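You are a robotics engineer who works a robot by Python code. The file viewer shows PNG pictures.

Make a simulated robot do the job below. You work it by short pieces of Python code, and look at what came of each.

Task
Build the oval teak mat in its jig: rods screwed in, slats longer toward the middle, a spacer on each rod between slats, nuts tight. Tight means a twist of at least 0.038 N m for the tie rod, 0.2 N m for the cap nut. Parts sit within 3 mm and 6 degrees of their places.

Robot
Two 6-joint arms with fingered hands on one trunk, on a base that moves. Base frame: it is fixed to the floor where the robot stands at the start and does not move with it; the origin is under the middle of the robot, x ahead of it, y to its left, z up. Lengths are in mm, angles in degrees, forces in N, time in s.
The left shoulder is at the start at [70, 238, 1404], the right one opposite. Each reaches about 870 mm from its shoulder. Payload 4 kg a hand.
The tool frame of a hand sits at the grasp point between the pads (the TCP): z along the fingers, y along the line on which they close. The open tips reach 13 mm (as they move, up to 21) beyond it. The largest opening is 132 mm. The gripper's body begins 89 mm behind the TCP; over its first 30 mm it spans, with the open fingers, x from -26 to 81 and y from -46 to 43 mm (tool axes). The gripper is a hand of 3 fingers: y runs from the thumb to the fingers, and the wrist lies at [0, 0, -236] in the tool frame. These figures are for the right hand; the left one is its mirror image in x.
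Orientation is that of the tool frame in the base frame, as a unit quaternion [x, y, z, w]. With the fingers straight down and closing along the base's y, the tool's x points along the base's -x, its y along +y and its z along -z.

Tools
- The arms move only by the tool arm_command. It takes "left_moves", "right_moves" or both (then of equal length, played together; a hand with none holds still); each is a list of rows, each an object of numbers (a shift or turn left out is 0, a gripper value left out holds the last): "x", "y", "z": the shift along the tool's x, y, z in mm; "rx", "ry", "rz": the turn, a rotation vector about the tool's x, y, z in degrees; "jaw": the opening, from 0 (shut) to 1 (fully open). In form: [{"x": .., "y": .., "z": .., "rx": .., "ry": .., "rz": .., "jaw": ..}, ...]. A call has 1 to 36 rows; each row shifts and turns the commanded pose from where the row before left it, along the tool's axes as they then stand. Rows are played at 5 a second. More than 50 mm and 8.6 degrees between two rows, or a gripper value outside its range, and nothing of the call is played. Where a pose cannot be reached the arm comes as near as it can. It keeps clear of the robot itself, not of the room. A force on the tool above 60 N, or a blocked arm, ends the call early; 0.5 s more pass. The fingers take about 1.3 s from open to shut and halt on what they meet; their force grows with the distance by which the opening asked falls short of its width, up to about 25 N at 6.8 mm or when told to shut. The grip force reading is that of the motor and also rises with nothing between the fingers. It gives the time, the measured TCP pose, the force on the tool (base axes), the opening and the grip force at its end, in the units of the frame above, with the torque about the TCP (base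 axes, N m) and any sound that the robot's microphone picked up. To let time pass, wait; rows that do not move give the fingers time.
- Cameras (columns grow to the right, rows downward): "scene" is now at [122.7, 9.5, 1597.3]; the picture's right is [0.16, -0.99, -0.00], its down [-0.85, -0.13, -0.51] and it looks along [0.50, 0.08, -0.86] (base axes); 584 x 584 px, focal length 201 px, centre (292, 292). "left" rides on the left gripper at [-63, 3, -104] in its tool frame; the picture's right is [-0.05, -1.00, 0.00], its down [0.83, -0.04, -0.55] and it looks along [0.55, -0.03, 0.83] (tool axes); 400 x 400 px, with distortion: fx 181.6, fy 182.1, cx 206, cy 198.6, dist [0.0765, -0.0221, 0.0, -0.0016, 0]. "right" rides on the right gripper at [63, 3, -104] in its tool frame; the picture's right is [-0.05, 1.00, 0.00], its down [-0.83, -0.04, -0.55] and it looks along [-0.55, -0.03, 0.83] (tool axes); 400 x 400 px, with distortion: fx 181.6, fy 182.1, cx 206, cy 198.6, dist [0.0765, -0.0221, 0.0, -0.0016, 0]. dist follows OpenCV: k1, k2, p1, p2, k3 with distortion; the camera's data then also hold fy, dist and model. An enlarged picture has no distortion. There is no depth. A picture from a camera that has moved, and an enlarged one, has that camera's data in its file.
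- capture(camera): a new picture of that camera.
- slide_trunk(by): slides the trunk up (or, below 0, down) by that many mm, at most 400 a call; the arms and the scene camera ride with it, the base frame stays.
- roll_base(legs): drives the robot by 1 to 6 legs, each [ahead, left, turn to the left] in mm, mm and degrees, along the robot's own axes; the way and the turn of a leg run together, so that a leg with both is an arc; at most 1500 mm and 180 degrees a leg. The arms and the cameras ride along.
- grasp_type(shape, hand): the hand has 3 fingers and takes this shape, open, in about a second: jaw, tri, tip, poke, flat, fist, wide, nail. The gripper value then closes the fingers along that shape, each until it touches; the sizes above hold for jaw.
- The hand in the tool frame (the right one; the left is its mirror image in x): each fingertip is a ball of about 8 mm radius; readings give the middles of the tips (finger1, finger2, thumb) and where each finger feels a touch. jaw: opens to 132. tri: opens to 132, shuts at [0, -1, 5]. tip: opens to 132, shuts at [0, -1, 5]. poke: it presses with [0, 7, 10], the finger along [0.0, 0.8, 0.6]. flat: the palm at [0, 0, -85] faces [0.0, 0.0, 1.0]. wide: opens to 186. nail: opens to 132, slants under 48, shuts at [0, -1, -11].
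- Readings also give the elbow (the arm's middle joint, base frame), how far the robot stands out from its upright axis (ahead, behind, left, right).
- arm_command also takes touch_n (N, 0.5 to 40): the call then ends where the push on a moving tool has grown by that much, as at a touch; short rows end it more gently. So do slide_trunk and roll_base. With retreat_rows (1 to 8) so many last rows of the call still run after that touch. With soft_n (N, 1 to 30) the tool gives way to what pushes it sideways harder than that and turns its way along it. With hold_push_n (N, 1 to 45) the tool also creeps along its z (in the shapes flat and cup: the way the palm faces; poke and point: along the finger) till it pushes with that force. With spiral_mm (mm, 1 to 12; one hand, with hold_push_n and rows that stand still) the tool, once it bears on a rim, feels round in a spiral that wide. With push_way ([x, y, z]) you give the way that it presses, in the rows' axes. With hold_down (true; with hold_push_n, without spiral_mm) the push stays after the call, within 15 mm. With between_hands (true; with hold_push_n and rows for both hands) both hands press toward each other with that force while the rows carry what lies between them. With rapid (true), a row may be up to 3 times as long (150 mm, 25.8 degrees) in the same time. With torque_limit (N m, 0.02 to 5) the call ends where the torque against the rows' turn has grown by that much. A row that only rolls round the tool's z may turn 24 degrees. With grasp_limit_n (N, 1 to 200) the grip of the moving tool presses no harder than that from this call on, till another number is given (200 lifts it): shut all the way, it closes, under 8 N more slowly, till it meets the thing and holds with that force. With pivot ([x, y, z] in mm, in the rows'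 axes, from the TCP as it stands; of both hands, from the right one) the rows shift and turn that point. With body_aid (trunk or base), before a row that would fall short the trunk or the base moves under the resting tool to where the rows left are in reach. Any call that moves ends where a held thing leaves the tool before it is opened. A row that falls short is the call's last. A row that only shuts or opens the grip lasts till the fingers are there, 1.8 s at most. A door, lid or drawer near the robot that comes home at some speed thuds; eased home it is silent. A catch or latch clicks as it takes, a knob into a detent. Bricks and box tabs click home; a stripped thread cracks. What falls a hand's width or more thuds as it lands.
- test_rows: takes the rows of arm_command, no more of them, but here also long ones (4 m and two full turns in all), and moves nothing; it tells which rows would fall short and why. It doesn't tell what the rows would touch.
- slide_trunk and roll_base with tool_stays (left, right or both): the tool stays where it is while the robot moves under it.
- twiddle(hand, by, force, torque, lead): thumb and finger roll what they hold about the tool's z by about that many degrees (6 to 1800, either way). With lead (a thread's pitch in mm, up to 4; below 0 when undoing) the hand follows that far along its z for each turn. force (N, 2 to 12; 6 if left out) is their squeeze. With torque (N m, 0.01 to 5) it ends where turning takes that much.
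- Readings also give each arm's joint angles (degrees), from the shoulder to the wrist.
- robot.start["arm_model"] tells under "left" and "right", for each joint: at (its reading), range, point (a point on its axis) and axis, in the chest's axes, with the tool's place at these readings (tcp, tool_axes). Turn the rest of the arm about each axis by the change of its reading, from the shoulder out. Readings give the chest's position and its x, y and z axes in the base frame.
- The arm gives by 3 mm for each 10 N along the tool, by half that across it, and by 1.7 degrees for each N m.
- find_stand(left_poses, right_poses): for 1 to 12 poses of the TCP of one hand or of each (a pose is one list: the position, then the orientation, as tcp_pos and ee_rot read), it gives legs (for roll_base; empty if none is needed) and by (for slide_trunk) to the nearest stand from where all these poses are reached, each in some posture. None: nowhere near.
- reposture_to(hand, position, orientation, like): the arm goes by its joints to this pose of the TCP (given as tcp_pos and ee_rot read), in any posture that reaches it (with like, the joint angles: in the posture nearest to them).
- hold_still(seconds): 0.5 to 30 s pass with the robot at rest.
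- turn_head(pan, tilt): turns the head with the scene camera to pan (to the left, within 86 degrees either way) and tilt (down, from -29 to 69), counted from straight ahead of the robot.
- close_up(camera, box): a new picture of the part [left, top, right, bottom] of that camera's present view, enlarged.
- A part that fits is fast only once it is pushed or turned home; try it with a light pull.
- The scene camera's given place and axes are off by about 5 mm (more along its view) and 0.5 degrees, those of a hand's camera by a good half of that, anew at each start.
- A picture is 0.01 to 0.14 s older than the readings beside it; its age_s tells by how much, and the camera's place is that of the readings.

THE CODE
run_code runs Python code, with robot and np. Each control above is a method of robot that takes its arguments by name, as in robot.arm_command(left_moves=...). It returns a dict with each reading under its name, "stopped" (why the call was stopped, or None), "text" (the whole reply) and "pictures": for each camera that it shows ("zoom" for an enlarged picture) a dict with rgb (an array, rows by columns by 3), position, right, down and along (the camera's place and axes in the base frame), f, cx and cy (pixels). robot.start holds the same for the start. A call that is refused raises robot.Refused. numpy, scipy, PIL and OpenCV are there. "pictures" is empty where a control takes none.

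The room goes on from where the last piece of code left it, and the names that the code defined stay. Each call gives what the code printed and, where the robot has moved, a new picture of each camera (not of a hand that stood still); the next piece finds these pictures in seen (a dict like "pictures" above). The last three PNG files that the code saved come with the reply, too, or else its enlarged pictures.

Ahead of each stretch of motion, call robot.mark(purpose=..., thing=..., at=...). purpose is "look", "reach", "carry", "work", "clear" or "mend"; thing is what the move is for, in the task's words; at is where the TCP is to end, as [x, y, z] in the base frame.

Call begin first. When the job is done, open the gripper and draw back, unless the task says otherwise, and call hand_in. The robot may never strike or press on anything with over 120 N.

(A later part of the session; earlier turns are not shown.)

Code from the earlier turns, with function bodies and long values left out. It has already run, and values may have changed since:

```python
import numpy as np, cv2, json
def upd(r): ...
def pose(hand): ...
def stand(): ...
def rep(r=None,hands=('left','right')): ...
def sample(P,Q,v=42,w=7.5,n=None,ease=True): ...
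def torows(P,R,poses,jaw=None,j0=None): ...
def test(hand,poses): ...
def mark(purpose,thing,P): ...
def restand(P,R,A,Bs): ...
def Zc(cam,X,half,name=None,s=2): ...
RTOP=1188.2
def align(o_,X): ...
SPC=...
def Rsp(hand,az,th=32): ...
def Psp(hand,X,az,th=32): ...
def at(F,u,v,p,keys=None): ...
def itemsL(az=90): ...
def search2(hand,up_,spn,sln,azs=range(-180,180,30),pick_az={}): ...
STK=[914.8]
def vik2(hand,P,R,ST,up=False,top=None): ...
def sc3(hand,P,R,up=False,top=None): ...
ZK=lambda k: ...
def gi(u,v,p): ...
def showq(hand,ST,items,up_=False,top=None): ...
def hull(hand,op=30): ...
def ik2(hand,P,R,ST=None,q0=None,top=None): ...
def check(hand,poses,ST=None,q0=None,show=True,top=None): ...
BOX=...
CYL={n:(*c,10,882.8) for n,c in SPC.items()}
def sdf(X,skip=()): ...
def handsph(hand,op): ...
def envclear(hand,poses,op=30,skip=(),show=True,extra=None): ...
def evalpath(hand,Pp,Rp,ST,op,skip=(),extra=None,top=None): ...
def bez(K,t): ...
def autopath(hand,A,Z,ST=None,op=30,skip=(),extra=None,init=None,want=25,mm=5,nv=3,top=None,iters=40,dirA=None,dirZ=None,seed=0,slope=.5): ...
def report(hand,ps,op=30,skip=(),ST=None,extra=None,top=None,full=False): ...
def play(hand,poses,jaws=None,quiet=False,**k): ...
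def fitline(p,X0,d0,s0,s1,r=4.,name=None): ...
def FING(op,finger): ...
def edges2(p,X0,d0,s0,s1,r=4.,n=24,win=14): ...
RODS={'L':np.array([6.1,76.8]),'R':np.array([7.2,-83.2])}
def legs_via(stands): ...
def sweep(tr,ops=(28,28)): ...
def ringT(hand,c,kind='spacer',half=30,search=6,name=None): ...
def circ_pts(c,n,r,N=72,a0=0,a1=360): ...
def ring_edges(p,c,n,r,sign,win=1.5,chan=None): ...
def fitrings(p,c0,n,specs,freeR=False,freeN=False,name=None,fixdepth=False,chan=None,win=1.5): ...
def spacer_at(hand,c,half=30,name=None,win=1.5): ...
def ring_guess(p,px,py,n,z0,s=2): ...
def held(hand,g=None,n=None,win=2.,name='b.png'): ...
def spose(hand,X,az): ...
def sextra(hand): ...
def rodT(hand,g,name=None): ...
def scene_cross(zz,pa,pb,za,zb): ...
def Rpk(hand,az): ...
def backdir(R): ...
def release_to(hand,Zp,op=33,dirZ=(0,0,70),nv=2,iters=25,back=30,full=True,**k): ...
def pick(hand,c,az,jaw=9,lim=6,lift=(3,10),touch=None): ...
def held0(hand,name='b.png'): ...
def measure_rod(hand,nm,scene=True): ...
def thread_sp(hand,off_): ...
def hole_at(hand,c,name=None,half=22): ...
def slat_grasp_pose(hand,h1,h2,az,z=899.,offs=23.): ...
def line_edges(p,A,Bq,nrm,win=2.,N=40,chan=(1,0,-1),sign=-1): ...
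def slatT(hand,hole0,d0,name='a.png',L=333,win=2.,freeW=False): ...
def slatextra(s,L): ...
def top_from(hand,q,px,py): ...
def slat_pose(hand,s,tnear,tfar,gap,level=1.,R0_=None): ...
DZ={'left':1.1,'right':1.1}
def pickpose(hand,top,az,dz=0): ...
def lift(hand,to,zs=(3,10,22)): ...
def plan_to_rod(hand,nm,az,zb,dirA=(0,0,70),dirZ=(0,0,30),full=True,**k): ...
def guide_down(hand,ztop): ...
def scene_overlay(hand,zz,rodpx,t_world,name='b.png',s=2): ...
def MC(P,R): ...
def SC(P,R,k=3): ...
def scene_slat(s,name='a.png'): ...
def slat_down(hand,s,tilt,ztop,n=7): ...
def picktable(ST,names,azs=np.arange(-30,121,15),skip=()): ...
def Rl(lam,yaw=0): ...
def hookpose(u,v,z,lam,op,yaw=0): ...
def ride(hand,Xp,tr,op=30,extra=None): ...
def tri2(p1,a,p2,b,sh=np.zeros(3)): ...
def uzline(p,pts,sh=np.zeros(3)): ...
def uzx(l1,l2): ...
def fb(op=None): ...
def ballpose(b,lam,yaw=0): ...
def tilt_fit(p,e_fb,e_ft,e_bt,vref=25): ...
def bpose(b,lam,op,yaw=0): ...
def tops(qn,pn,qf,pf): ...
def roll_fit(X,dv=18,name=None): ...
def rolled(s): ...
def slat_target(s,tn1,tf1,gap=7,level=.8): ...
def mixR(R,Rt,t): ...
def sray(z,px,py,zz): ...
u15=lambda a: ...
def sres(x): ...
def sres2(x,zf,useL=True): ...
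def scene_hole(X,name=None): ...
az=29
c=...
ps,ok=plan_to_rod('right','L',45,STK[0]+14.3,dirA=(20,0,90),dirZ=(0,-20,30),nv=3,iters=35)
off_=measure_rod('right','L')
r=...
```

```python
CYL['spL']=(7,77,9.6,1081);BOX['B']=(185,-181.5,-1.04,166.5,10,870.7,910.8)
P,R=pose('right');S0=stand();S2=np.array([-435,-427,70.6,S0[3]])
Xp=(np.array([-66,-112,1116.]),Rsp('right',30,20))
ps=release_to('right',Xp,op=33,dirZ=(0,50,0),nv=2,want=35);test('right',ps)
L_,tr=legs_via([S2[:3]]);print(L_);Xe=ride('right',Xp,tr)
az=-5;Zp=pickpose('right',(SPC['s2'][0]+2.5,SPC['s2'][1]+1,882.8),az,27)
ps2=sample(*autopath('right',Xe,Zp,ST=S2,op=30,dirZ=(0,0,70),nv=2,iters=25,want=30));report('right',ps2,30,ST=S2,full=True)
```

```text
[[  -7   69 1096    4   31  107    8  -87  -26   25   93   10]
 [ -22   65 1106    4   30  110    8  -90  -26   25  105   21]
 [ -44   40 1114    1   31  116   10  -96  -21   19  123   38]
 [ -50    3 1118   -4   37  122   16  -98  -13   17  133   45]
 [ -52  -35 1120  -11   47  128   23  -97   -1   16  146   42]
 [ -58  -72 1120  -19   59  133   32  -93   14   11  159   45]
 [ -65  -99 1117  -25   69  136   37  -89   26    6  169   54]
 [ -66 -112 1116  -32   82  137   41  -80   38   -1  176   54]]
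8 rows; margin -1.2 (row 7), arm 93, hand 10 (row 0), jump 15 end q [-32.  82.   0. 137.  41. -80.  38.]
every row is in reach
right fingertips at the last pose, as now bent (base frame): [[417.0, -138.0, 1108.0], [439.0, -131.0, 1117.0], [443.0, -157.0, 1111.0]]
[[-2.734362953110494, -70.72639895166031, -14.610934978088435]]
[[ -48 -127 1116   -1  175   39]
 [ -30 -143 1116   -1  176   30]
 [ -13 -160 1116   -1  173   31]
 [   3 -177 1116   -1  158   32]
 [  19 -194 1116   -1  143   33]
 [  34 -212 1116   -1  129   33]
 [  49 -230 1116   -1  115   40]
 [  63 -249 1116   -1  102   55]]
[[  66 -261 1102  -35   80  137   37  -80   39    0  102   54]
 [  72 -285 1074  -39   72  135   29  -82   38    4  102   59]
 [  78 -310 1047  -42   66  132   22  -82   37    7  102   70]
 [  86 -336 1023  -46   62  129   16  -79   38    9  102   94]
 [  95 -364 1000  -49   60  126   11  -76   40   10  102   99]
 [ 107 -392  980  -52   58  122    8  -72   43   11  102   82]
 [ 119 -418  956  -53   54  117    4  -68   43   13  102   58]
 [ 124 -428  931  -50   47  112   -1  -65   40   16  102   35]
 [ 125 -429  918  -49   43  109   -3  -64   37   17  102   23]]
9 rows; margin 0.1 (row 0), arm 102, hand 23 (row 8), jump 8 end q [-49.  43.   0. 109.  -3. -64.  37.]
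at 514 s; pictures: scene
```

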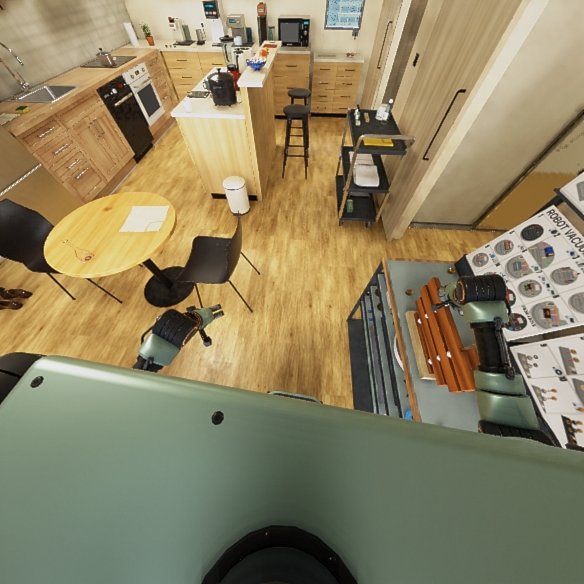

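```python
def scan_way(zs_,tr):
    S0=stand();out=[]
    for u_ in (-60,-80,-100,-120):
      for v_ in (-85,-100,-115):
        for z_ in zs_:
          for a_ in (0,15,30,45):
            for th in (24,32,40):
                X=(np.array([u_,v_,z_],float),Rsp('right',a_,th));q,m,cl,d=evalpath('right',X[0][None],X[1][None],S0,30)
                if m[0]<4: continue
                pp=[restand(*X,S0,np.r_[t,S0[3]]) for t in tr];c_=envclear('right',pp,30,show=False)[0][1][0]
                out.append((round(min(m[0],c_/3.5),1),u_,v_,z_,a_,th,round(m[0],1),c_))
    return sorted(out,reverse=True)[:8]
for o in scan_way((1110,1120),tr): print(o)
```

```text
(np.float64(8.0), -80, -100, 1120, 15, 40, np.float64(8.0), 28.5)
(8.0, -100, -85, 1120, 15, 40, np.float64(10.0), 28.0)
(np.float64(7.7), -100, -100, 1120, 15, 40, np.float64(7.7), 35.7)
(7.6, -120, -85, 1110, 15, 32, np.float64(8.6), 26.6)
(7.6, -120, -100, 1110, 15, 32, np.float64(7.6), 26.6)
(7.5, -100, -100, 1110, 15, 40, np.float64(9.0), 26.2)
(np.float64(7.5), -100, -115, 1110, 0, 40, np.float64(7.5), 26.5)
(np.float64(7.3), -100, -100, 1110, 0, 40, np.float64(7.3), 26.5)
at 514 s; pictures: none, as the robot has not moved
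```

```python
Xp=(np.array([-88,-97,1120.]),Rsp('right',15,40))
ps=release_to('right',Xp,op=33,dirZ=(0,50,0),nv=2,want=35,full=False);Xe=ride('right',Xp,tr)
t_=robot.test_rows(right_moves=torows(*pose('right'),ps))['text'];print(t_[:100]);o=envclear('right',ps[3:],32)
if t_.startswith('every') and o[0][1][0]>18:
    mark('clear','spacer',Xp[0]);r=play('right',ps,{0:33,5:28})
    mark('reach','spacer',Zp[0]);r=robot.roll_base(legs=L_);upd(r);rep(r,('right',))
    ps2=sample(*autopath('right',pose('right'),Zp,op=30,dirZ=(0,0,70),nv=2,iters=25,want=30));report('right',ps2,30,full=True)
    z=Zc('scene',(7,-3,1050),55,'b.png',1)
```

```text
8 rows; margin 8.3 (row 7), arm 58, hand 10 (row 0), jump 9 end q [ -17.    4.    0.  136.  -35. -101.  -12.]
[[ -69 -112 1120    8   58   53]
 [ -51 -127 1120    8   58   39]
 [ -34 -143 1120    8   58   32]
 [ -17 -159 1120    8   58   34]
 [   0 -176 1120    8   58   34]
 [  16 -193 1120    8   58   37]
 [  31 -211 1120    8   58   38]
 [  46 -229 1120    8   58   45]]
every row is in reach
right fingertips at the last pose, as now bent (base frame): [[396.0, -127.0, 
  clear [('D1', (38.3, 29, 0)), ('rodL', (40.0, 20, 0)), ('spL', (47.6, 20, 0)), ('rodR', (60.7, 29, 2))]
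stopped: None | t 517.0
right joints allow a turn about the tool's z of: [180.0, -160.0] stops so far: 1
right P [ -85.94  -97.01 1119.1 ] z [ 0.62  0.17 -0.77] x [-0.79  0.12 -0.61] F [-0.06  0.67  0.2 ] M [ 0.01 -0.04  0.  ] open 29.1 grip 0.0 q [-17.7, 3.4, 0.0, 136.1, -35.1, -101.3, -12.0]
stand [-503.4  -409.55   85.21 1491.7 ]
stopped: None | t 518.9
stops so far: 1
right P [  46.21 -229.63 1119.9 ] z [ 0.64  0.   -0.77] x [-0.73  0.32 -0.61] F [ 0.07 -0.35 -0.1 ] M [-0.01 -0.03  0.  ] open 29.2 grip 0.1 q [-17.6, 3.4, 0.0, 136.1, -35.1, -101.3, -12.1]
stand [-429.81 -427.74   70.51 1491.2 ]
[[  51 -244 1107  -21    7  136  -32 -101   -8    8   68   43]
 [  61 -270 1079  -26   16  134  -24  -99    3   10   96   43]
 [  70 -295 1050  -32   23  131  -18  -94   11   13   96   51]
 [  81 -321 1023  -36   30  128  -13  -90   19   16   96   76]
 [  92 -351  999  -41   36  125   -9  -84   26   19   96   96]
 [ 105 -382  978  -46   42  122   -6  -78   33   19   96   81]
 [ 118 -412  956  -50   46  117   -4  -72   38   16   96   57]
 [ 124 -428  932  -50   44  112   -3  -67   38   16   96   35]
 [ 125 -429  918  -48   42  109   -4  -65   37   18   96   23]]
9 rows; margin 8.2 (row 0), arm 68, hand 23 (row 8), jump 10 end q [-48.  42.   0. 109.  -4. -65.  37.]
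at 519 s; pictures: scene, right, left, b.png
```

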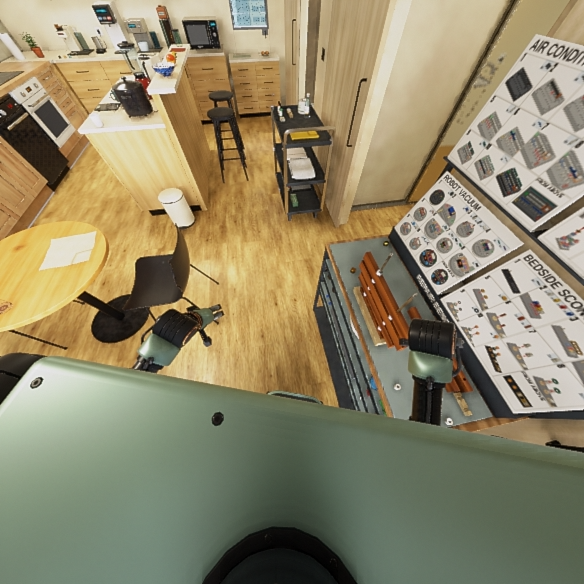

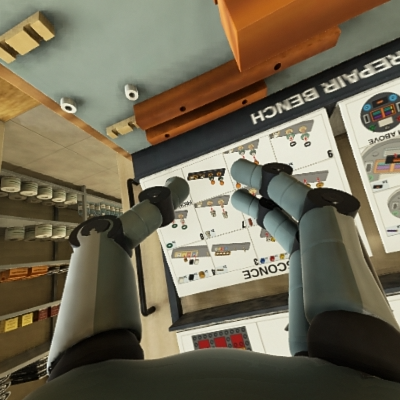

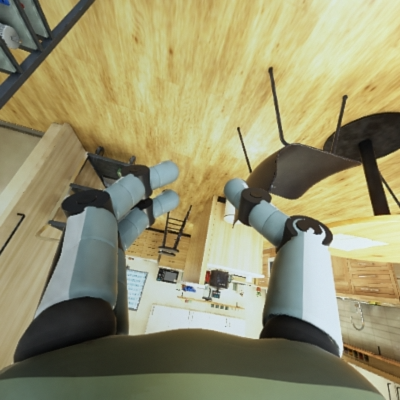

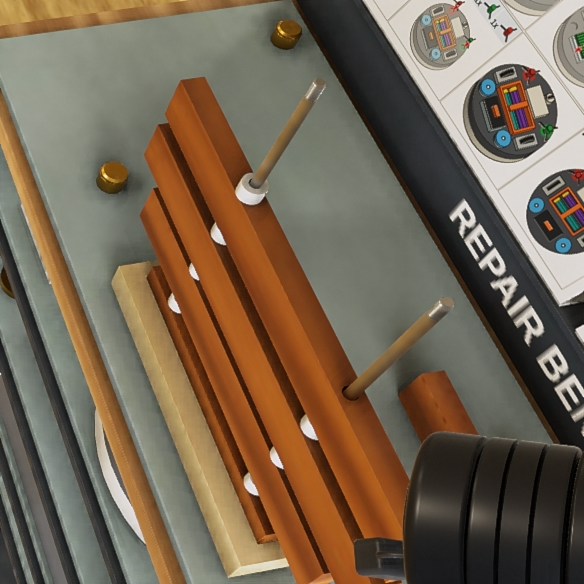

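```python
mark('reach','spacer',Zp[0]);r=play('right',ps2)
c,e=spacer_at('right',(SPC['s2'][0]+2.5,SPC['s2'][1]+1,882.8),name='a.png');print(c,e)
```

```text
stopped: None | t 521.7
right joints allow a turn about the tool's z of: [130.0, -210.0] stops so far: 1
right P [ 127.5  -428.13  916.4 ] z [ 0.53 -0.07 -0.85] x [-0.78  0.37 -0.51] F [ 0.74 -0.83  1.1 ] M [0.02 0.   0.  ] open 29.7 grip 0.0 q [-48.2, 42.7, 0.0, 108.6, -3.3, -64.0, 36.7]
stand [-429.9  -427.7    70.51 1491.2 ]
[ 123.86 -427.52  881.37] 0.013618936541189619
at 522 s; pictures: scene, right, a.png
```

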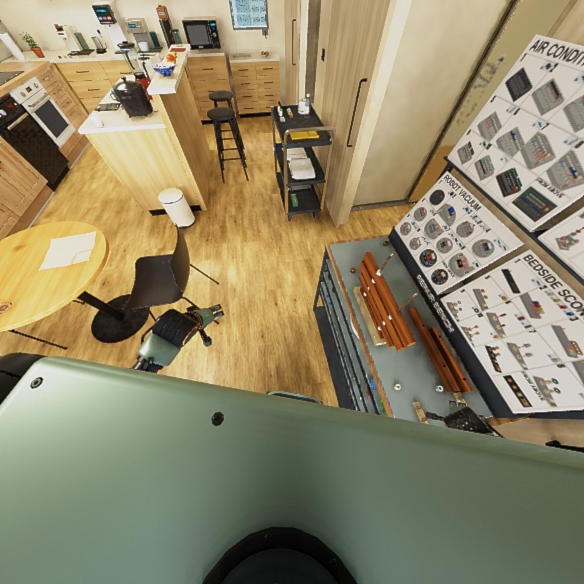

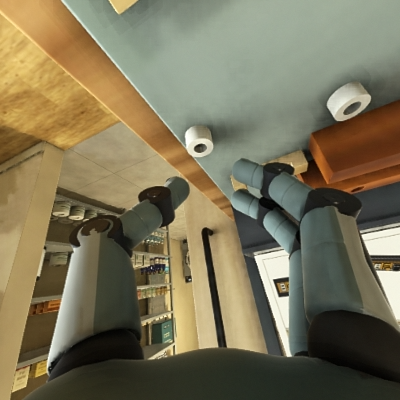

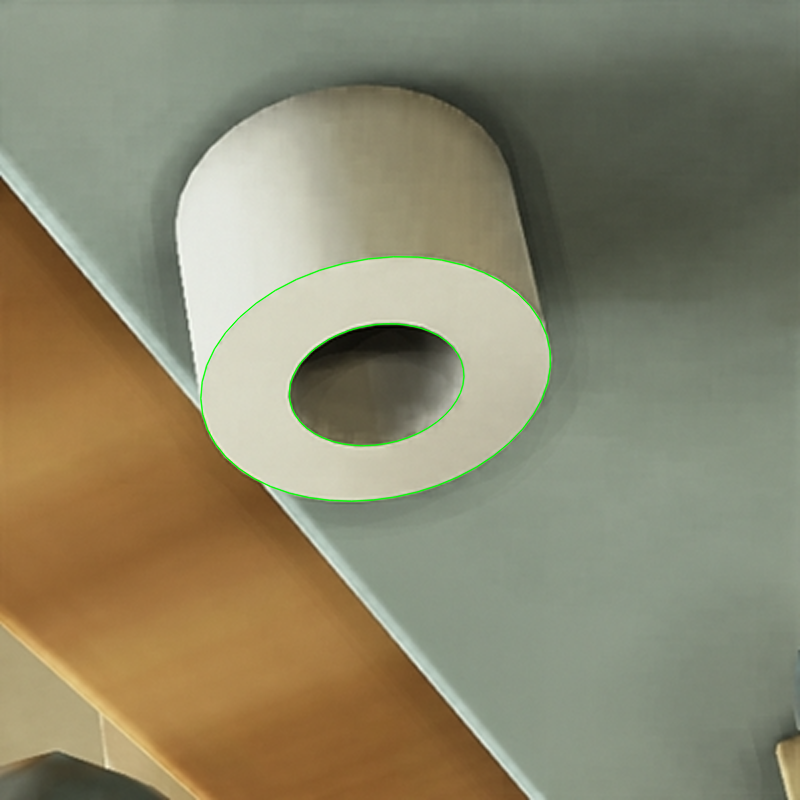

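```python
DZ['right']=1.3
r=pick('right',c,az)
lift('right',(*RODS['R'],1225),zs=(3,10,22));del CYL['s2']
ps,ok=plan_to_rod('right','R',88,STK[0]+14.3,dirA=(0,30,80),dirZ=(0,-20,30),nv=3,iters=30)
```

```text
shift [ -2.62  -2.2  -26.76]
down None [-1.01 -0.44  0.86] [-0.48 -0.13  0.2 ] None
shut 13.3 3.9 [[10.0, 10.1, 5.3], None, [4.9, -8.8, 3.5]] [ 0.63 -0.04 -0.3 ]
stopped: None | t 525.5
right joints allow a turn about the tool's z of: [130.0, -200.0] stops so far: 1
right P [ 125.32 -432.    911.4 ] z [ 0.53 -0.07 -0.85] x [-0.78  0.37 -0.51] F [ 0.17  0.15 -0.4 ] M [-0.01  0.    0.02] open 10.7 grip 5.7 q [-48.2, 41.5, 0.0, 108.0, -4.3, -63.4, 36.4]
stand [-429.9  -427.7    70.51 1491.5 ]
[[9.9, 10.2, 4.8], None, [4.5, -7.2, 3.5]] [[12.7, 16.3, 4.9], [-11.9, 10.8, 4.4], [-1.0, -14.8, 3.3]]
held [5.94 1.6  8.55] [-0.5   0.17 -0.85] rms 0.039 axis in bench [-0.    0.04  1.  ]
6 rows; margin 12.4 (row 0), arm 96, hand 10 (row 5), jump 3 end q [-10.  35.   0. 122.  36. -75. -70.]
[[ 125 -423  929  -49   45  111   -1  -66   36   17   96   31]
 [ 125 -396  958  -48   50  117    3  -71   33   15   96   60]
 [ 124 -366  984  -46   52  121    5  -75   27   14   96   65]
 [ 120 -336 1010  -43   54  124    8  -79   20   13   96   87]
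 [ 116 -308 1037  -39   56  128   11  -83   14   12   96   81]
 [ 110 -280 1065  -35   59  131   14  -86    8   11   96   62]
 [ 104 -253 1093  -31   61  134   19  -88    2    9   96   61]
 [  96 -226 1122  -26   63  136   25  -90   -3    8   96   66]
 [  87 -200 1150  -20   64  137   31  -91  -10    7   96   79]
 [  76 -174 1175  -13   64  138   36  -91  -17    6   96   62]
 [  63 -151 1198   -8   63  138   41  -92  -23    6   96   50]
 [  49 -130 1215   -3   61  137   45  -91  -30    7   96   40]
 [  34 -112 1228    0   58  137   49  -90  -37    7   96   30]
 [  20  -96 1234    2   56  136   51  -89  -44    8   96   21]
 [  12  -87 1232    3   54  134   52  -87  -50   10   96   17]
 [  11  -83 1228    3   53  133   53  -86  -53   11   96   12]]
16 rows; margin 6.4 (row 9), arm 96, hand 12 (row 15), jump 7 end q [  3.  53.   0. 133.  53. -86. -53.]
every row is in reach
at 526 s; pictures: scene, right, b.png
```

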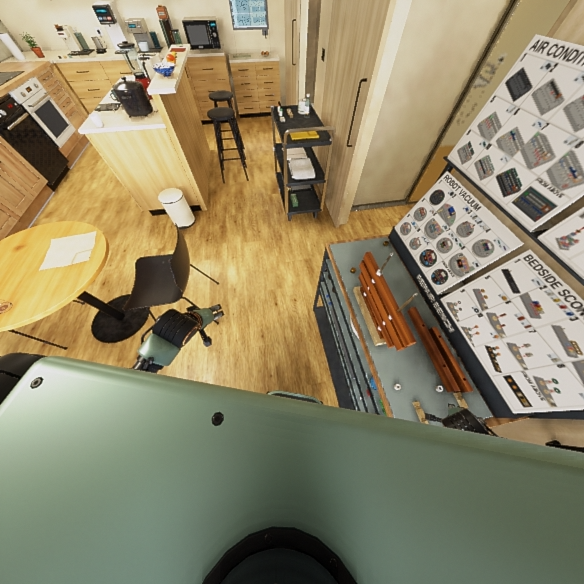

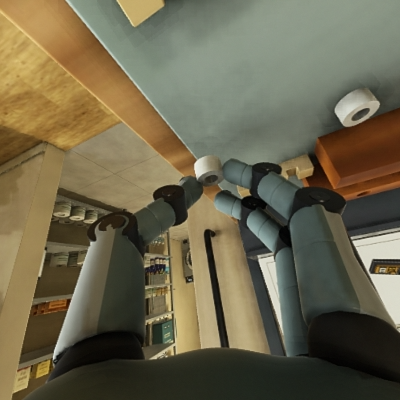

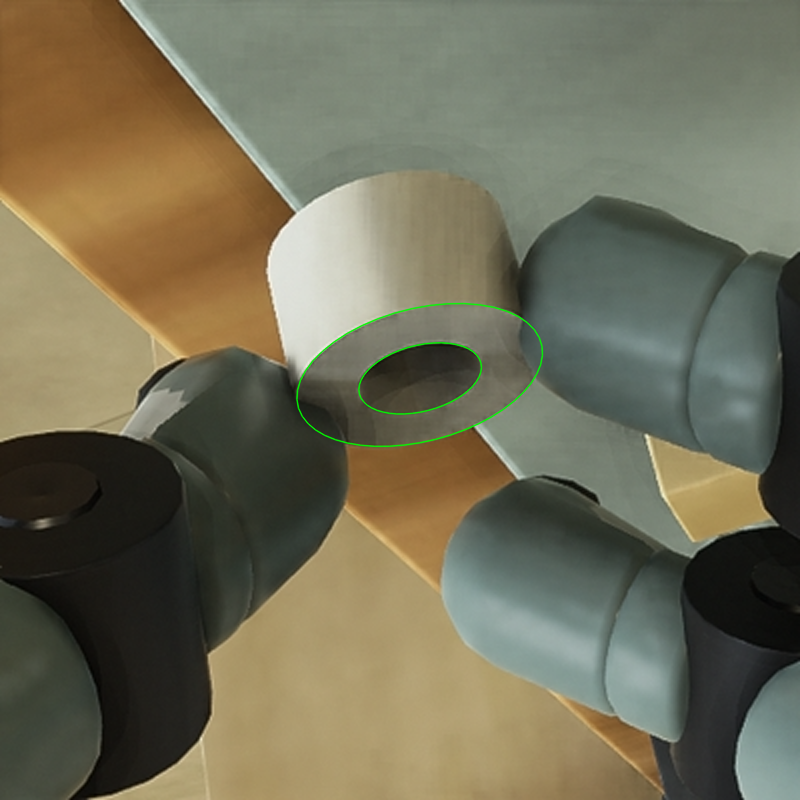

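```python
mark('carry','spacer',ps[-1][0]);r=play('right',ps);print(r.get('right_touch'))
off_=measure_rod('right','R');print(off_)
```

```text
stopped: None | t 530.0
right joints allow a turn about the tool's z of: [220.0, -120.0] stops so far: 1
right P [   9.71  -82.21 1230.  ] z [ 0.02  0.53 -0.85] x [-0.35 -0.79 -0.5 ] F [-0.13 -0.59 -1.  ] M [0.02 0.02 0.01] open 10.5 grip 5.7 q [2.3, 55.2, 0.0, 133.5, 53.9, -84.9, -52.0]
stand [-429.9  -427.7    70.51 1491.3 ]
[[8.7, 10.2, 5.2], None, [3.3, -7.9, 4.2]]
held [6.71 1.64 6.99] [-0.5   0.19 -0.85] rms 0.030 axis in bench [-0.01  0.01  1.  ]
 rod [   6.05  -81.67 1182.17] offset [ -0.07   1.81 -26.83]
 rod [   6.24  -80.82 1181.32] offset [  0.12   2.66 -27.67]
 rod [   6.17  -80.79 1181.31] offset [  0.05   2.69 -27.69]
 by height [   4.81  -87.76 1188.2 ] [ -1.31  -4.28 -20.8 ]
[ -0.35   0.51 -25.54]
at 530 s; pictures: scene, right, a.png, c.png
```

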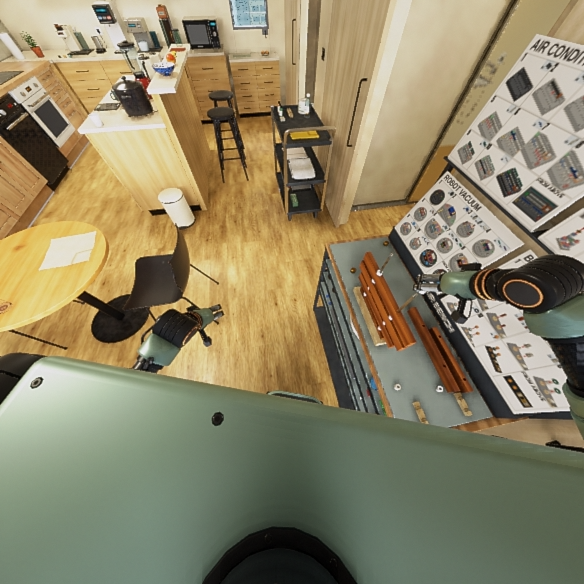

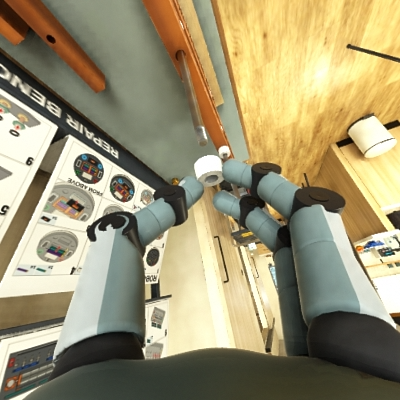

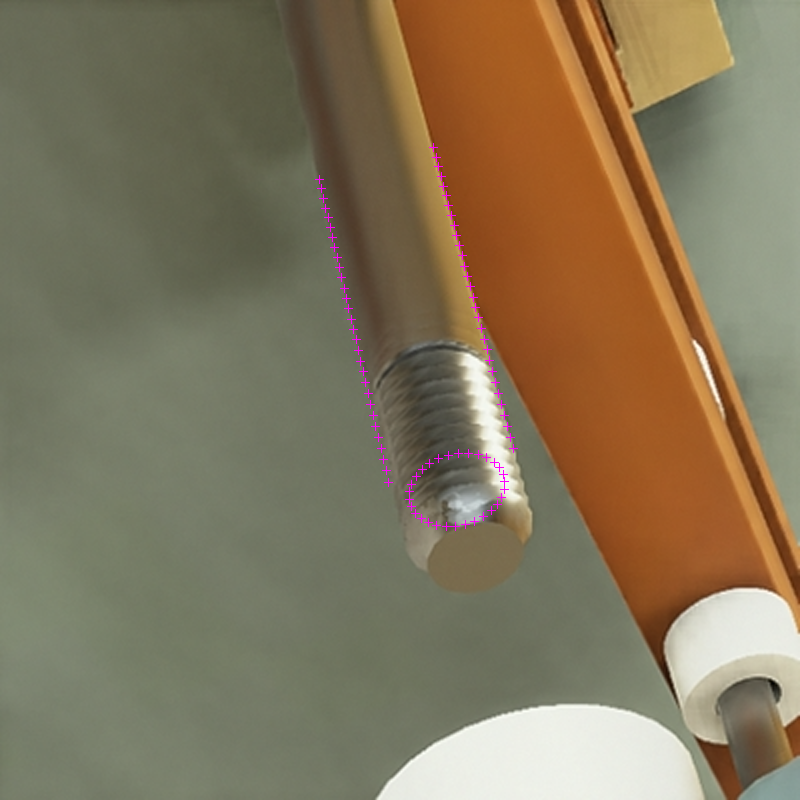

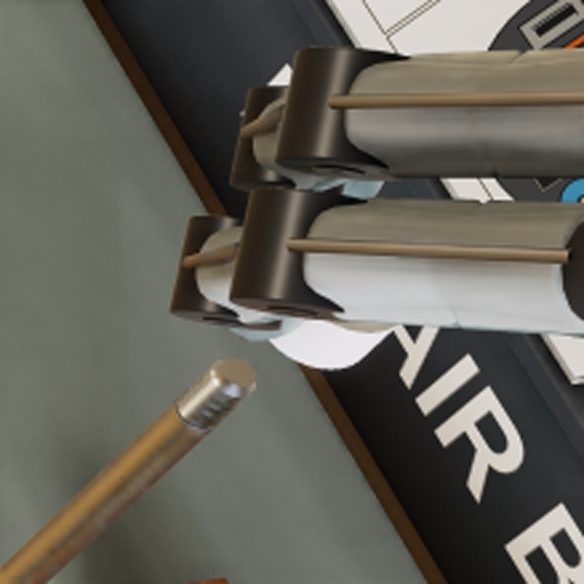

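```python
Rsave=RODS['R'];RODS['R']=(6.2,-81.2);RT0=RTOP;RTOP=1187.5
off_=measure_rod('right','R',scene=False);print(off_);RTOP=RT0;RODS['R']=Rsave
```

```text
held [6.66 1.64 7.08] [-0.5   0.19 -0.85] rms 0.030 axis in bench [-0.01  0.01  1.  ]
 rod [   6.19  -80.79 1186.99] offset [  0.06   2.61 -21.96]
 rod [   6.17  -81.18 1187.34] offset [  0.03   2.22 -21.6 ]
 rod [   7.16  -74.67 1181.32] offset [  1.02   8.72 -27.63]
 by height [   6.08  -81.33 1187.5 ] [ -0.05   2.06 -21.45]
[  0.27   4.   -23.25]
at 530 s; pictures: a.png
```

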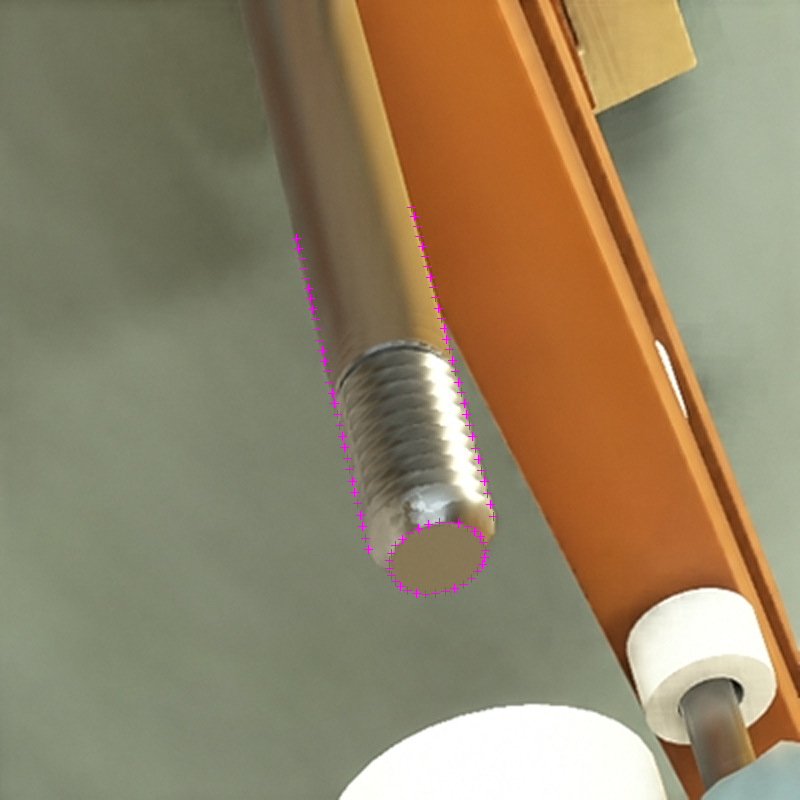

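```python
r=thread_sp('right',np.array([0.05,2.45,-21.8]))
if not r['stopped']:
    r=guide_down('right',STK[0]+14.0)
    print(r['stopped'], pose('right')[0])
```

```text
stopped: None | t 532.2
right joints allow a turn about the tool's z of: [230.0, -110.0] stops so far: 1
right P [   9.31  -80.22 1194.1 ] z [ 0.01  0.53 -0.85] x [-0.35 -0.79 -0.5 ] F [-0.19  0.07  0.5 ] M [-0.01  0.04  0.02] open 10.5 grip 6.2 q [-1.4, 48.9, 0.0, 131.2, 47.8, -83.6, -56.9]
stand [-429.9  -427.7    70.51 1491.3 ]
[[8.7, 10.8, 5.9], None, [3.8, -8.3, 3.7]]
held [6.58 1.61 7.3 ] [-0.5   0.18 -0.85] rms 0.031 axis in bench [-0.01  0.    1.  ]
stopped: None | t 533.9
right joints allow a turn about the tool's z of: [240.0, -100.0] stops so far: 1
right P [   9.72  -79.2  1092.4 ] z [ 0.02  0.53 -0.85] x [-0.35 -0.79 -0.5 ] F [-0.18 -0.46 -0.6 ] M [ 0.02 -0.02  0.01] open 9.3 grip 4.5 q [-9.6, 34.6, 0.0, 121.9, 35.5, -74.8, -70.4]
stand [-429.9  -427.7    70.51 1491.3 ]
[[9.5, 9.5, 6.5], None, [3.9, -8.1, 5.1]]
None [   9.72  -79.2  1092.4 ]
at 534 s; pictures: scene, right, b.png
```

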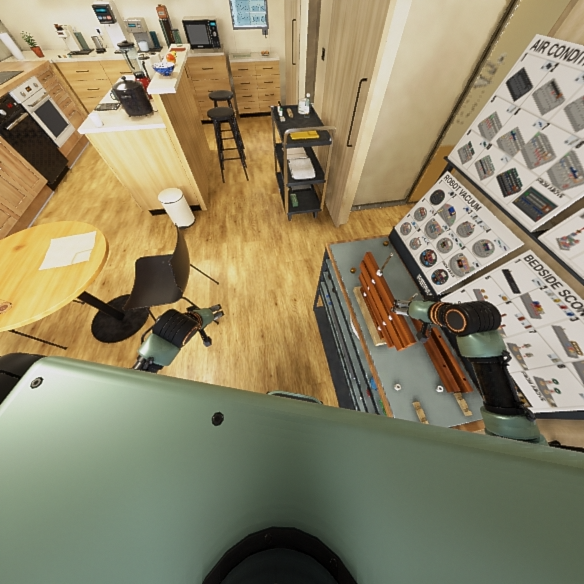

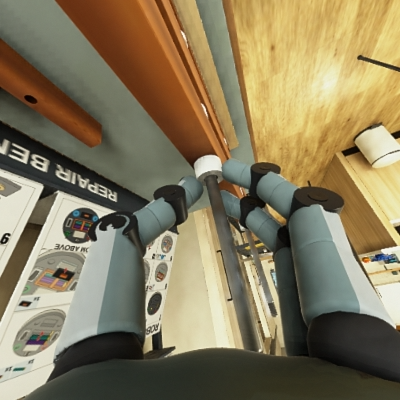

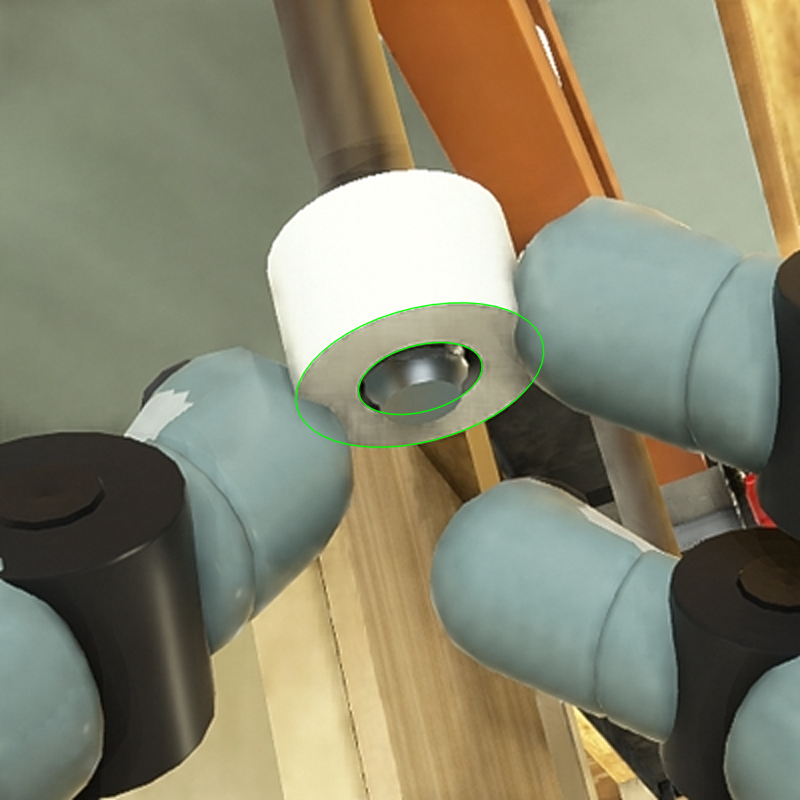

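```python
CYL['spR']=(7.5,-82.8,9.6,1081)
BOX['B']=(186.6,-182,-1.04,166.5,10,870.7,910.8);BOX['C']=(229.4,-236.5,0.54,120,10,870.7,910.8)
yawB=-1.04;vB=-182-23;uB=186.6-0.4
itB={'pre':hookpose(uB+17,vB,945,22,28,yawB),'in':hookpose(uB+19.8,vB,908.8,22,28,yawB),'tip':hookpose(uB+11,vB,904,14,24,yawB)}
for n_,(P,R) in itB.items(): print(n_,P.round(1),end='');envclear('right',[(P,R)],28 if n_!='tip' else 24)
showq('right',stand(),itB)
ps=release_to('right',itB['pre'],op=33,dirZ=(-10,0,45),nv=2,want=35);test('right',ps)
```

```text
pre [ 180.9 -204.6  941.4]  clear [('B', (14.3, 29, 0)), ('C', (29.6, 11, 0)), ('D1', (67.7, 7, 0)), ('strip', (74.5, 14, 0))]
in [ 183.7 -204.6  905.2]  clear [('B', (1.5, 11, 0)), ('C', (3.0, 12, 0)), ('D1', (50.7, 8, 0)), ('wall', (65.0, 15, 0))]
tip [ 176.6 -204.6  904. ]  clear [('B', (-7.3, 11, 0)), ('C', (7.1, 13, 0)), ('wall', (69.0, 16, 0)), ('strip', (69.6, 16, 0))]
pre        [ -5  31  90  10 -78  75] m25 (other -6) c79
in         [ -3  28  82   7 -72  73] m26 (other -9) c54
tip        [ -2  31  80  18 -74  69] m25 (other 2) c76
[[   5  -94 1095  -12   37  125   36  -74  -68   19   96    9]
 [  -4 -109 1106  -13   38  128   36  -78  -66   16   96   19]
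 [ -16 -136 1124  -15   41  135   35  -85  -56    9   96   39]
 [ -11 -151 1132  -16   45  138   35  -87  -45    6   96   44]
 [   2 -159 1134  -16   49  138   35  -87  -36    6   96   42]
 [  18 -164 1133  -17   52  137   36  -86  -28    7   96   38]
 [  36 -168 1129  -17   54  135   35  -86  -20    9   96   40]
 [  55 -170 1123  -17   55  133   34  -86  -14   11   96   43]
 [  73 -172 1115  -16   54  130   33  -86   -9   13   96   47]
 [  91 -174 1106  -15   52  127   31  -87   -5   14   96   57]
 [ 107 -175 1095  -14   50  124   28  -87   -1   15   96   70]
 [ 122 -177 1084  -13   48  121   26  -88    3   16   96   72]
 [ 135 -179 1071  -12   45  117   23  -88    8   17   96   62]
 [ 146 -181 1058  -11   43  114   20  -88   12   19   96   53]
 [ 156 -183 1045  -10   41  111   18  -88   17   20   96   49]
 [ 163 -186 1032   -9   39  108   16  -87   22   21   96   48]
 [ 169 -189 1018   -8   37  105   14  -86   28   22   96   49]
 [ 174 -192 1005   -7   35  102   12  -85   34   22   96   52]
 [ 176 -195  992   -6   34   99   11  -85   40   23   96   58]
 [ 178 -198  980   -6   33   97   10  -83   47   24   96   49]
 [ 179 -200  968   -6   32   95    9  -82   53   24   93   38]
 [ 180 -202  958   -6   31   93    9  -81   60   24   87   29]
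 [ 180 -204  949   -5   31   91    9  -80   67   24   82   21]
 [ 181 -205  944   -5   31   90    9  -79   72   25   79   17]
 [ 181 -205  941   -5   31   90   10  -78   75   25   79   15]]
25 rows; margin 6.1 (row 4), arm 79, hand 9 (row 0), jump 10 end q [ -5.  31.   0.  90.  10. -78.  75.]
every row is in reach
right fingertips at the last pose, as now bent (base frame): [[707.0, -126.0, 941.0], [710.0, -150.0, 941.0], [685.0, -147.0, 932.0]]
at 534 s; pictures: scene
```

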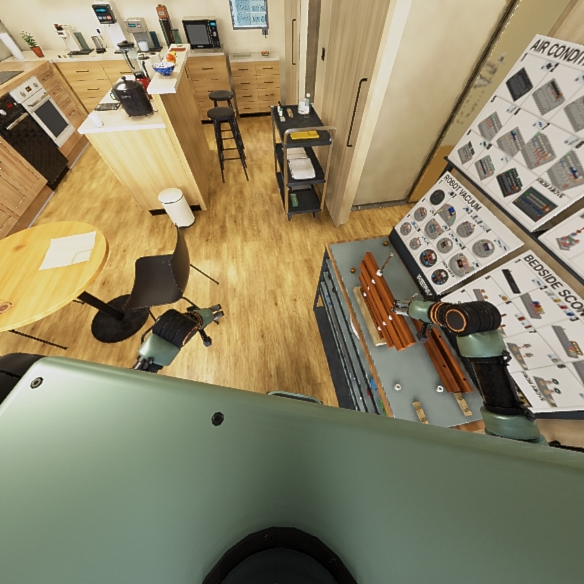

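```python
mark('clear','spacer',ps[3][0]);mark('reach','slat',itB['pre'][0])
r=play('right',ps,{0:33,9:28});print(fb())
hB2=hole_at('right',(185.2,-262,910.8),'a.png');print(hB2)
try: hB1=hole_at('right',(188,-102,910.8));print(hB1)
except Exception as e: print(e)
hC1=hole_at('right',(228.7,-156.5,910.8),'b.png');print(hC1)
z=Zc('scene',(7,-3,1050),55,'c.png',1)
```

```text
stopped: None | t 540.4
right joints allow a turn about the tool's z of: [90.0, -240.0] stops so far: 1
right P [ 179.69 -204.92  941.1 ] z [ 0.37 -0.01 -0.93] x [0.01 1.   0.  ] F [ 0.32 -0.02  0.3 ] M [-0.02 -0.    0.01] open 29.8 grip 0.2 q [-5.9, 31.7, 0.0, 90.5, 10.4, -78.0, 75.0]
stand [-429.9  -427.7    70.51 1491.3 ]
[[ 202.3 -193.1  944.9]
 [ 201.6 -217.8  944.7]
 [ 159.2 -205.   929.1]]
(array([ 183.93, -261.42,  910.8 ]), array([5.44]), 0.054)
'NoneType' object is not subscriptable
(array([ 226.97, -155.92,  910.8 ]), array([5.41]), 0.053)
at 540 s; pictures: scene, right, a.png, b.png, c.png
```

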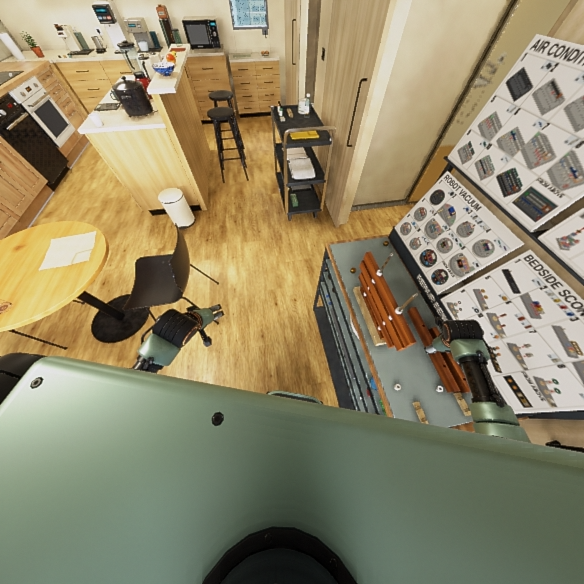

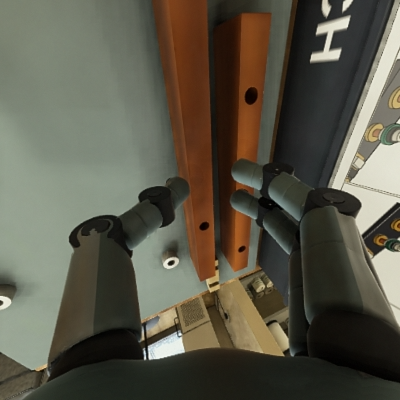

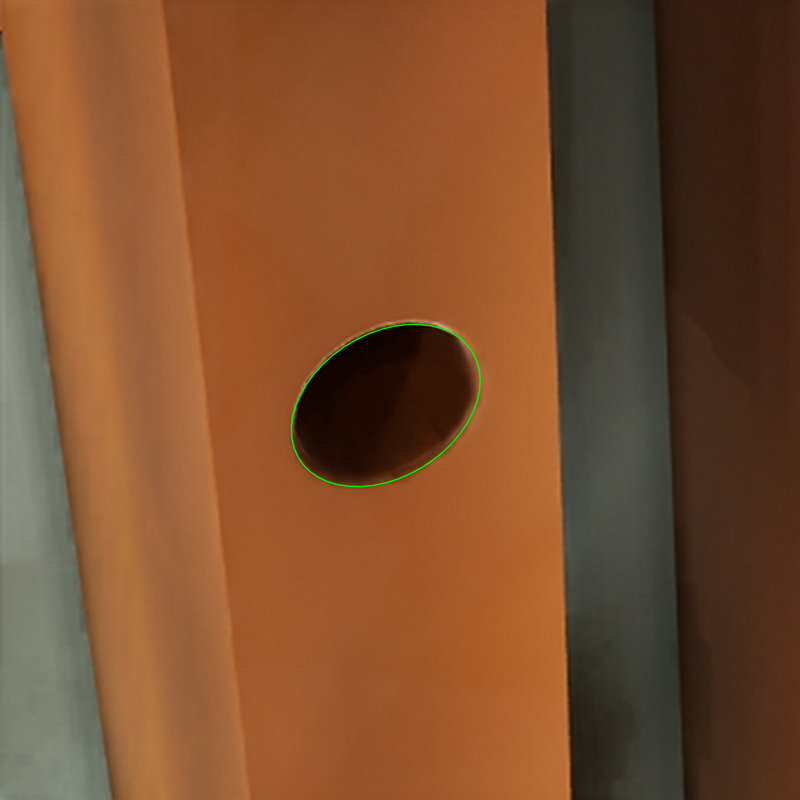

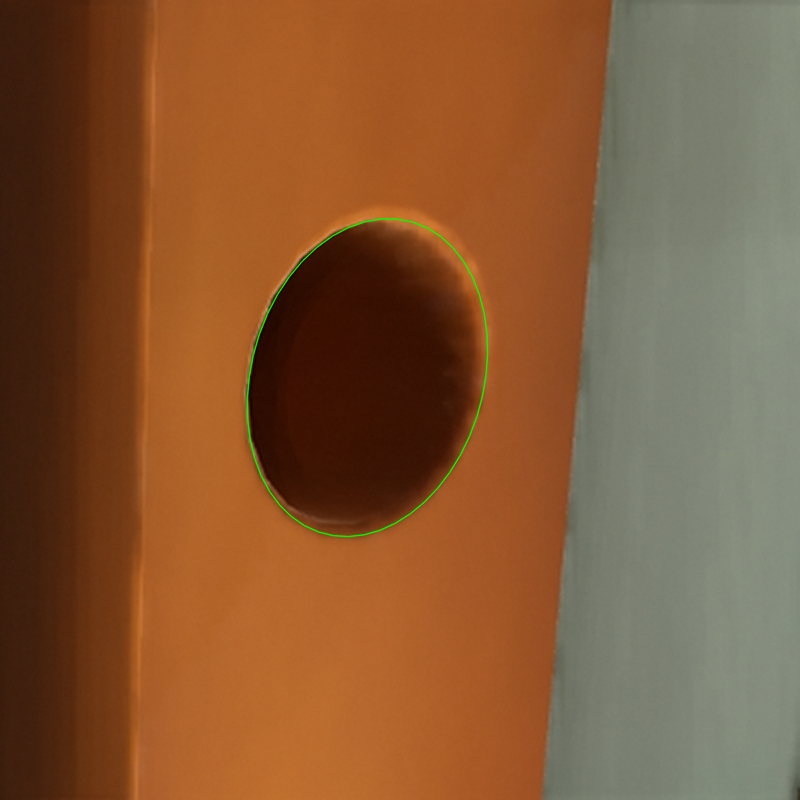

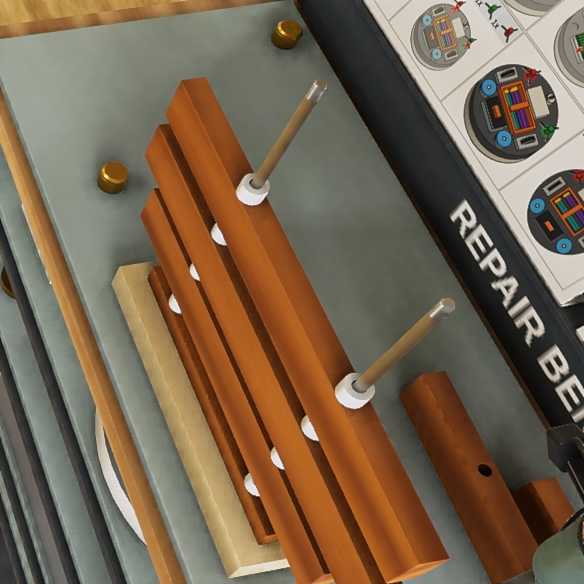

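```python
bt=np.array([0,29.8/2+7.8,5.1])
def bpose(b,lam,op,yaw=0):
    Rn=Rl(lam,yaw);return np.array(b,float)-Rn@np.array([0,op/2+7.8,5.1]),Rn
vB=-261.4+57
ks=[bpose((203,vB,935),22,29.8,yawB),bpose((203.9,vB,921),22,29.8,yawB),bpose((204,vB,912),22,29.8,yawB),bpose((203.6,vB,908.6),22,29.8,yawB),
    bpose((200.6,vB,907),19.5,29.8,yawB),bpose((197.6,vB,905.3),16.7,27,yawB),bpose((195.3,vB,903.8),14,24,yawB)]
mark('reach','slat',ks[-1][0]);r=play('right',ks,{5:24});print(r.get('right_touch'),fb())
s0=slatT('right',(-57,3.5,-7),(1,0,0),'a.png',L=333,win=2.5)
```

```text
stopped: None | t 542.2
right joints allow a turn about the tool's z of: [100.0, -240.0] stops so far: 1
right P [ 176.16 -202.43  904.  ] z [ 0.24 -0.01 -0.97] x [ 0.02  1.   -0.  ] F [ 0.81  1.51 -0.3 ] M [-0.03  0.01 -0.01] open 23.9 grip 0.0 q [-1.9, 31.0, 0.0, 80.4, 18.0, -74.6, 69.8]
stand [-429.9  -427.7    70.51 1491.3 ]
None [[ 196.8 -191.   903.4]
 [ 196.6 -215.   904.2]
 [ 157.7 -202.2  894.8]]
slat hole [-58.99   4.83  -5.24] dir [ 1.   -0.01  0.  ] half width 10.00 rms 0.058 n 273
at 542 s; pictures: scene, right, a.png
```

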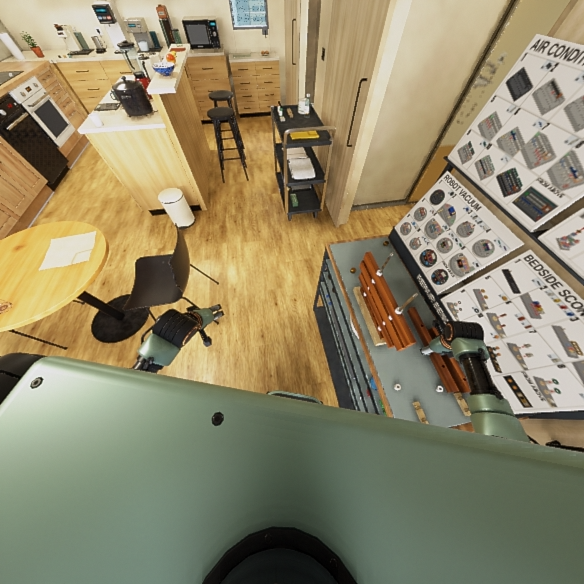

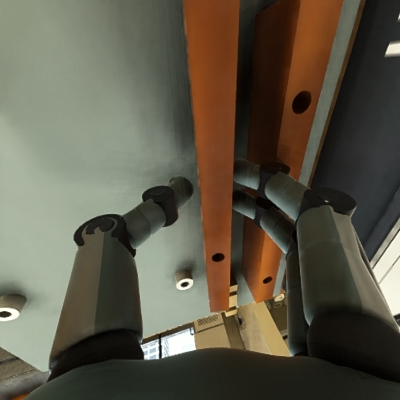

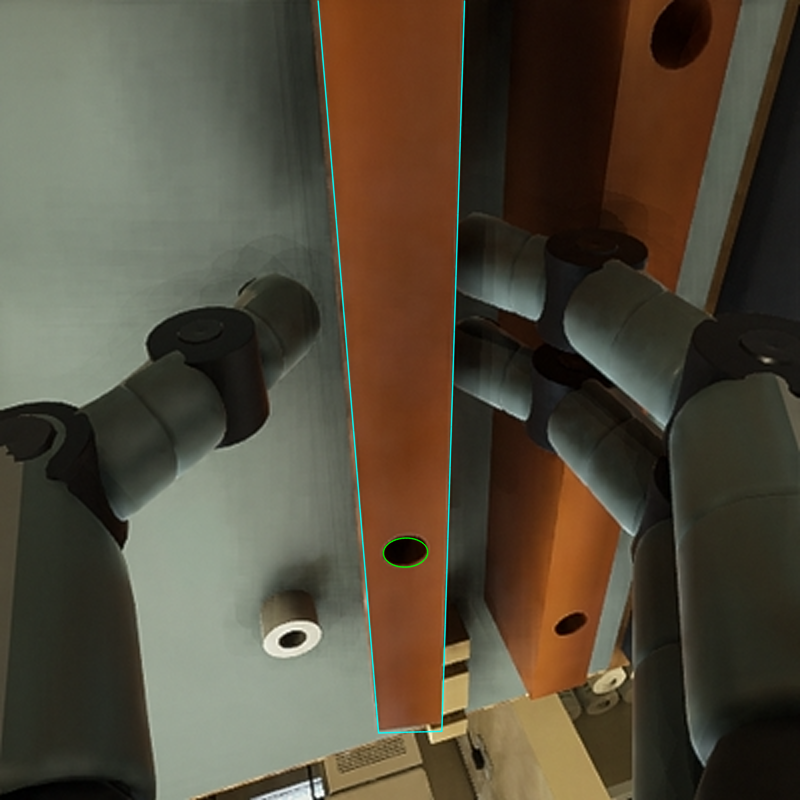

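```python
r=robot.arm_command(right_moves=[{'jaw':0}],grasp_limit_n=22);upd(r);rep(r,('right',));print(r.get('right_touch'))
s0=slatT('right',(-59,1.5,-7),(1,0,0),None,L=333,win=2.5)
if all(t is not None for t in r['right_touch']) and s0[0][2]<-4.5:
    P,R=pose('right');mark('carry','slat',(185,-179,1234))
    r=play('right',[(P+np.array([-.1*z_,0,z_]),R) for z_ in (3,12,28,50)]);print(r.get('right_touch'))
    s=slatT('right',s0[0],s0[1],'a.png',L=333,win=3.)
    del BOX['B']
    S0=stand();S1=np.array([-500,-410,85,S0[3]])
    Pt,Rt=slat_pose('right',s,np.array([7.94,76.43,RTOP]),np.array([8.9,-83.7,RTOP]),8,level=.8,R0_=Rl(1.5));print(Pt,Rt[:,2])
    Xe=(Pt+np.array([40,14,7]),Rt);Xp=restand(*Xe,S1,S0);print(Xp[0])
    ex=slatextra(s,333)
    ps=sample(*autopath('right',pose('right'),Xp,op=14,extra=ex,dirA=(0,0,70),want=35,nv=2,iters=25))
    report('right',ps,14,extra=ex,full=True);test('right',ps)
    L_,tr=legs_via([S1[:3]]);print(L_);ride('right',Xp,tr,14,ex)
```

```text
stopped: None | t 543.2
right joints allow a turn about the tool's z of: [100.0, -240.0] stops so far: 1
right P [ 176.03 -202.49  903.7 ] z [ 0.24 -0.01 -0.97] x [ 0.03  1.   -0.  ] F [0.46 0.35 0.  ] M [-0.02 -0.01  0.01] open 15.4 grip 22.3 q [-2.0, 30.9, 0.0, 80.4, 18.0, -74.6, 69.9]
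stand [-429.9  -427.7    70.51 1491.2 ]
[[11.6, 10.0, 4.7], [-12.3, 9.7, 4.8], [0.6, -10.4, 4.1]]
slat hole [-58.31   1.43  -6.72] dir [ 1.   -0.01 -0.  ] half width 10.00 rms 0.043 n 319
stopped: None | t 544.6
right joints allow a turn about the tool's z of: [90.0, -240.0] stops so far: 1
right P [ 170.96 -204.67  953.4 ] z [ 0.24 -0.01 -0.97] x [ 0.03  1.   -0.  ] F [-0.54 -0.   -0.5 ] M [-0.08  0.01 -0.04] open 15.4 grip 22.0 q [-4.8, 36.0, 0.0, 91.0, 22.3, -82.0, 73.9]
stand [-429.9  -427.7    70.51 1491.2 ]
[[10.9, 10.1, 3.9], [-11.9, 9.7, 4.7], [-0.4, -9.9, 4.5]]
slat hole [-57.78   1.79  -8.14] dir [ 1.   -0.01  0.02] half width 10.00 rms 0.040 n 304
[   6.37  -25.57 1229.6 ] [ 0.03  0.02 -1.  ]
[ 198.78 -178.64 1236.6 ]
[[ 171 -204  972   -5   38   93   25  -84   75   21   96   42]
 [ 174 -201 1010   -4   43   98   31  -88   78   19   96   71]
 [ 178 -196 1047   -3   48  100   37  -92   82   16   96   94]
 [ 182 -191 1084    0   52  101   44  -96   85   14   96  109]
 [ 186 -186 1121    4   56  102   49 -100   88   12   96  113]
 [ 190 -182 1158    8   59  102   55 -103   90   11   96  116]
 [ 194 -180 1195   12   61  101   60 -107   92    8   96  120]
 [ 197 -179 1224   16   63  100   64 -110   93    5   96  123]
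 [ 199 -179 1237   18   64   99   65 -111   94    4   96  125]]
9 rows; margin 3.9 (row 8), arm 96, hand 42 (row 0), jump 6 end q [  18.   64.    0.   99.   65. -111.   94.]
every row is in reach
right fingertips at the last pose, as now bent (base frame): [[717.0, -98.0, 1233.0], [720.0, -122.0, 1232.0], [687.0, -114.0, 1233.0]]
[[2.438558321957542, 72.45137865213917, 14.489065021911589]]
[[ 182 -156 1237    4  110  145]
 [ 165 -133 1237    4  124  135]
 [ 147 -112 1237    4  138  118]
 [ 128  -90 1237    4  153  100]
 [ 108  -70 1237    4  168   84]
 [  88  -50 1237    4  183   69]
 [  68  -30 1237    4  199   50]
 [  46  -12 1237    4  200   33]]
at 545 s; pictures: scene, right, a.png
```

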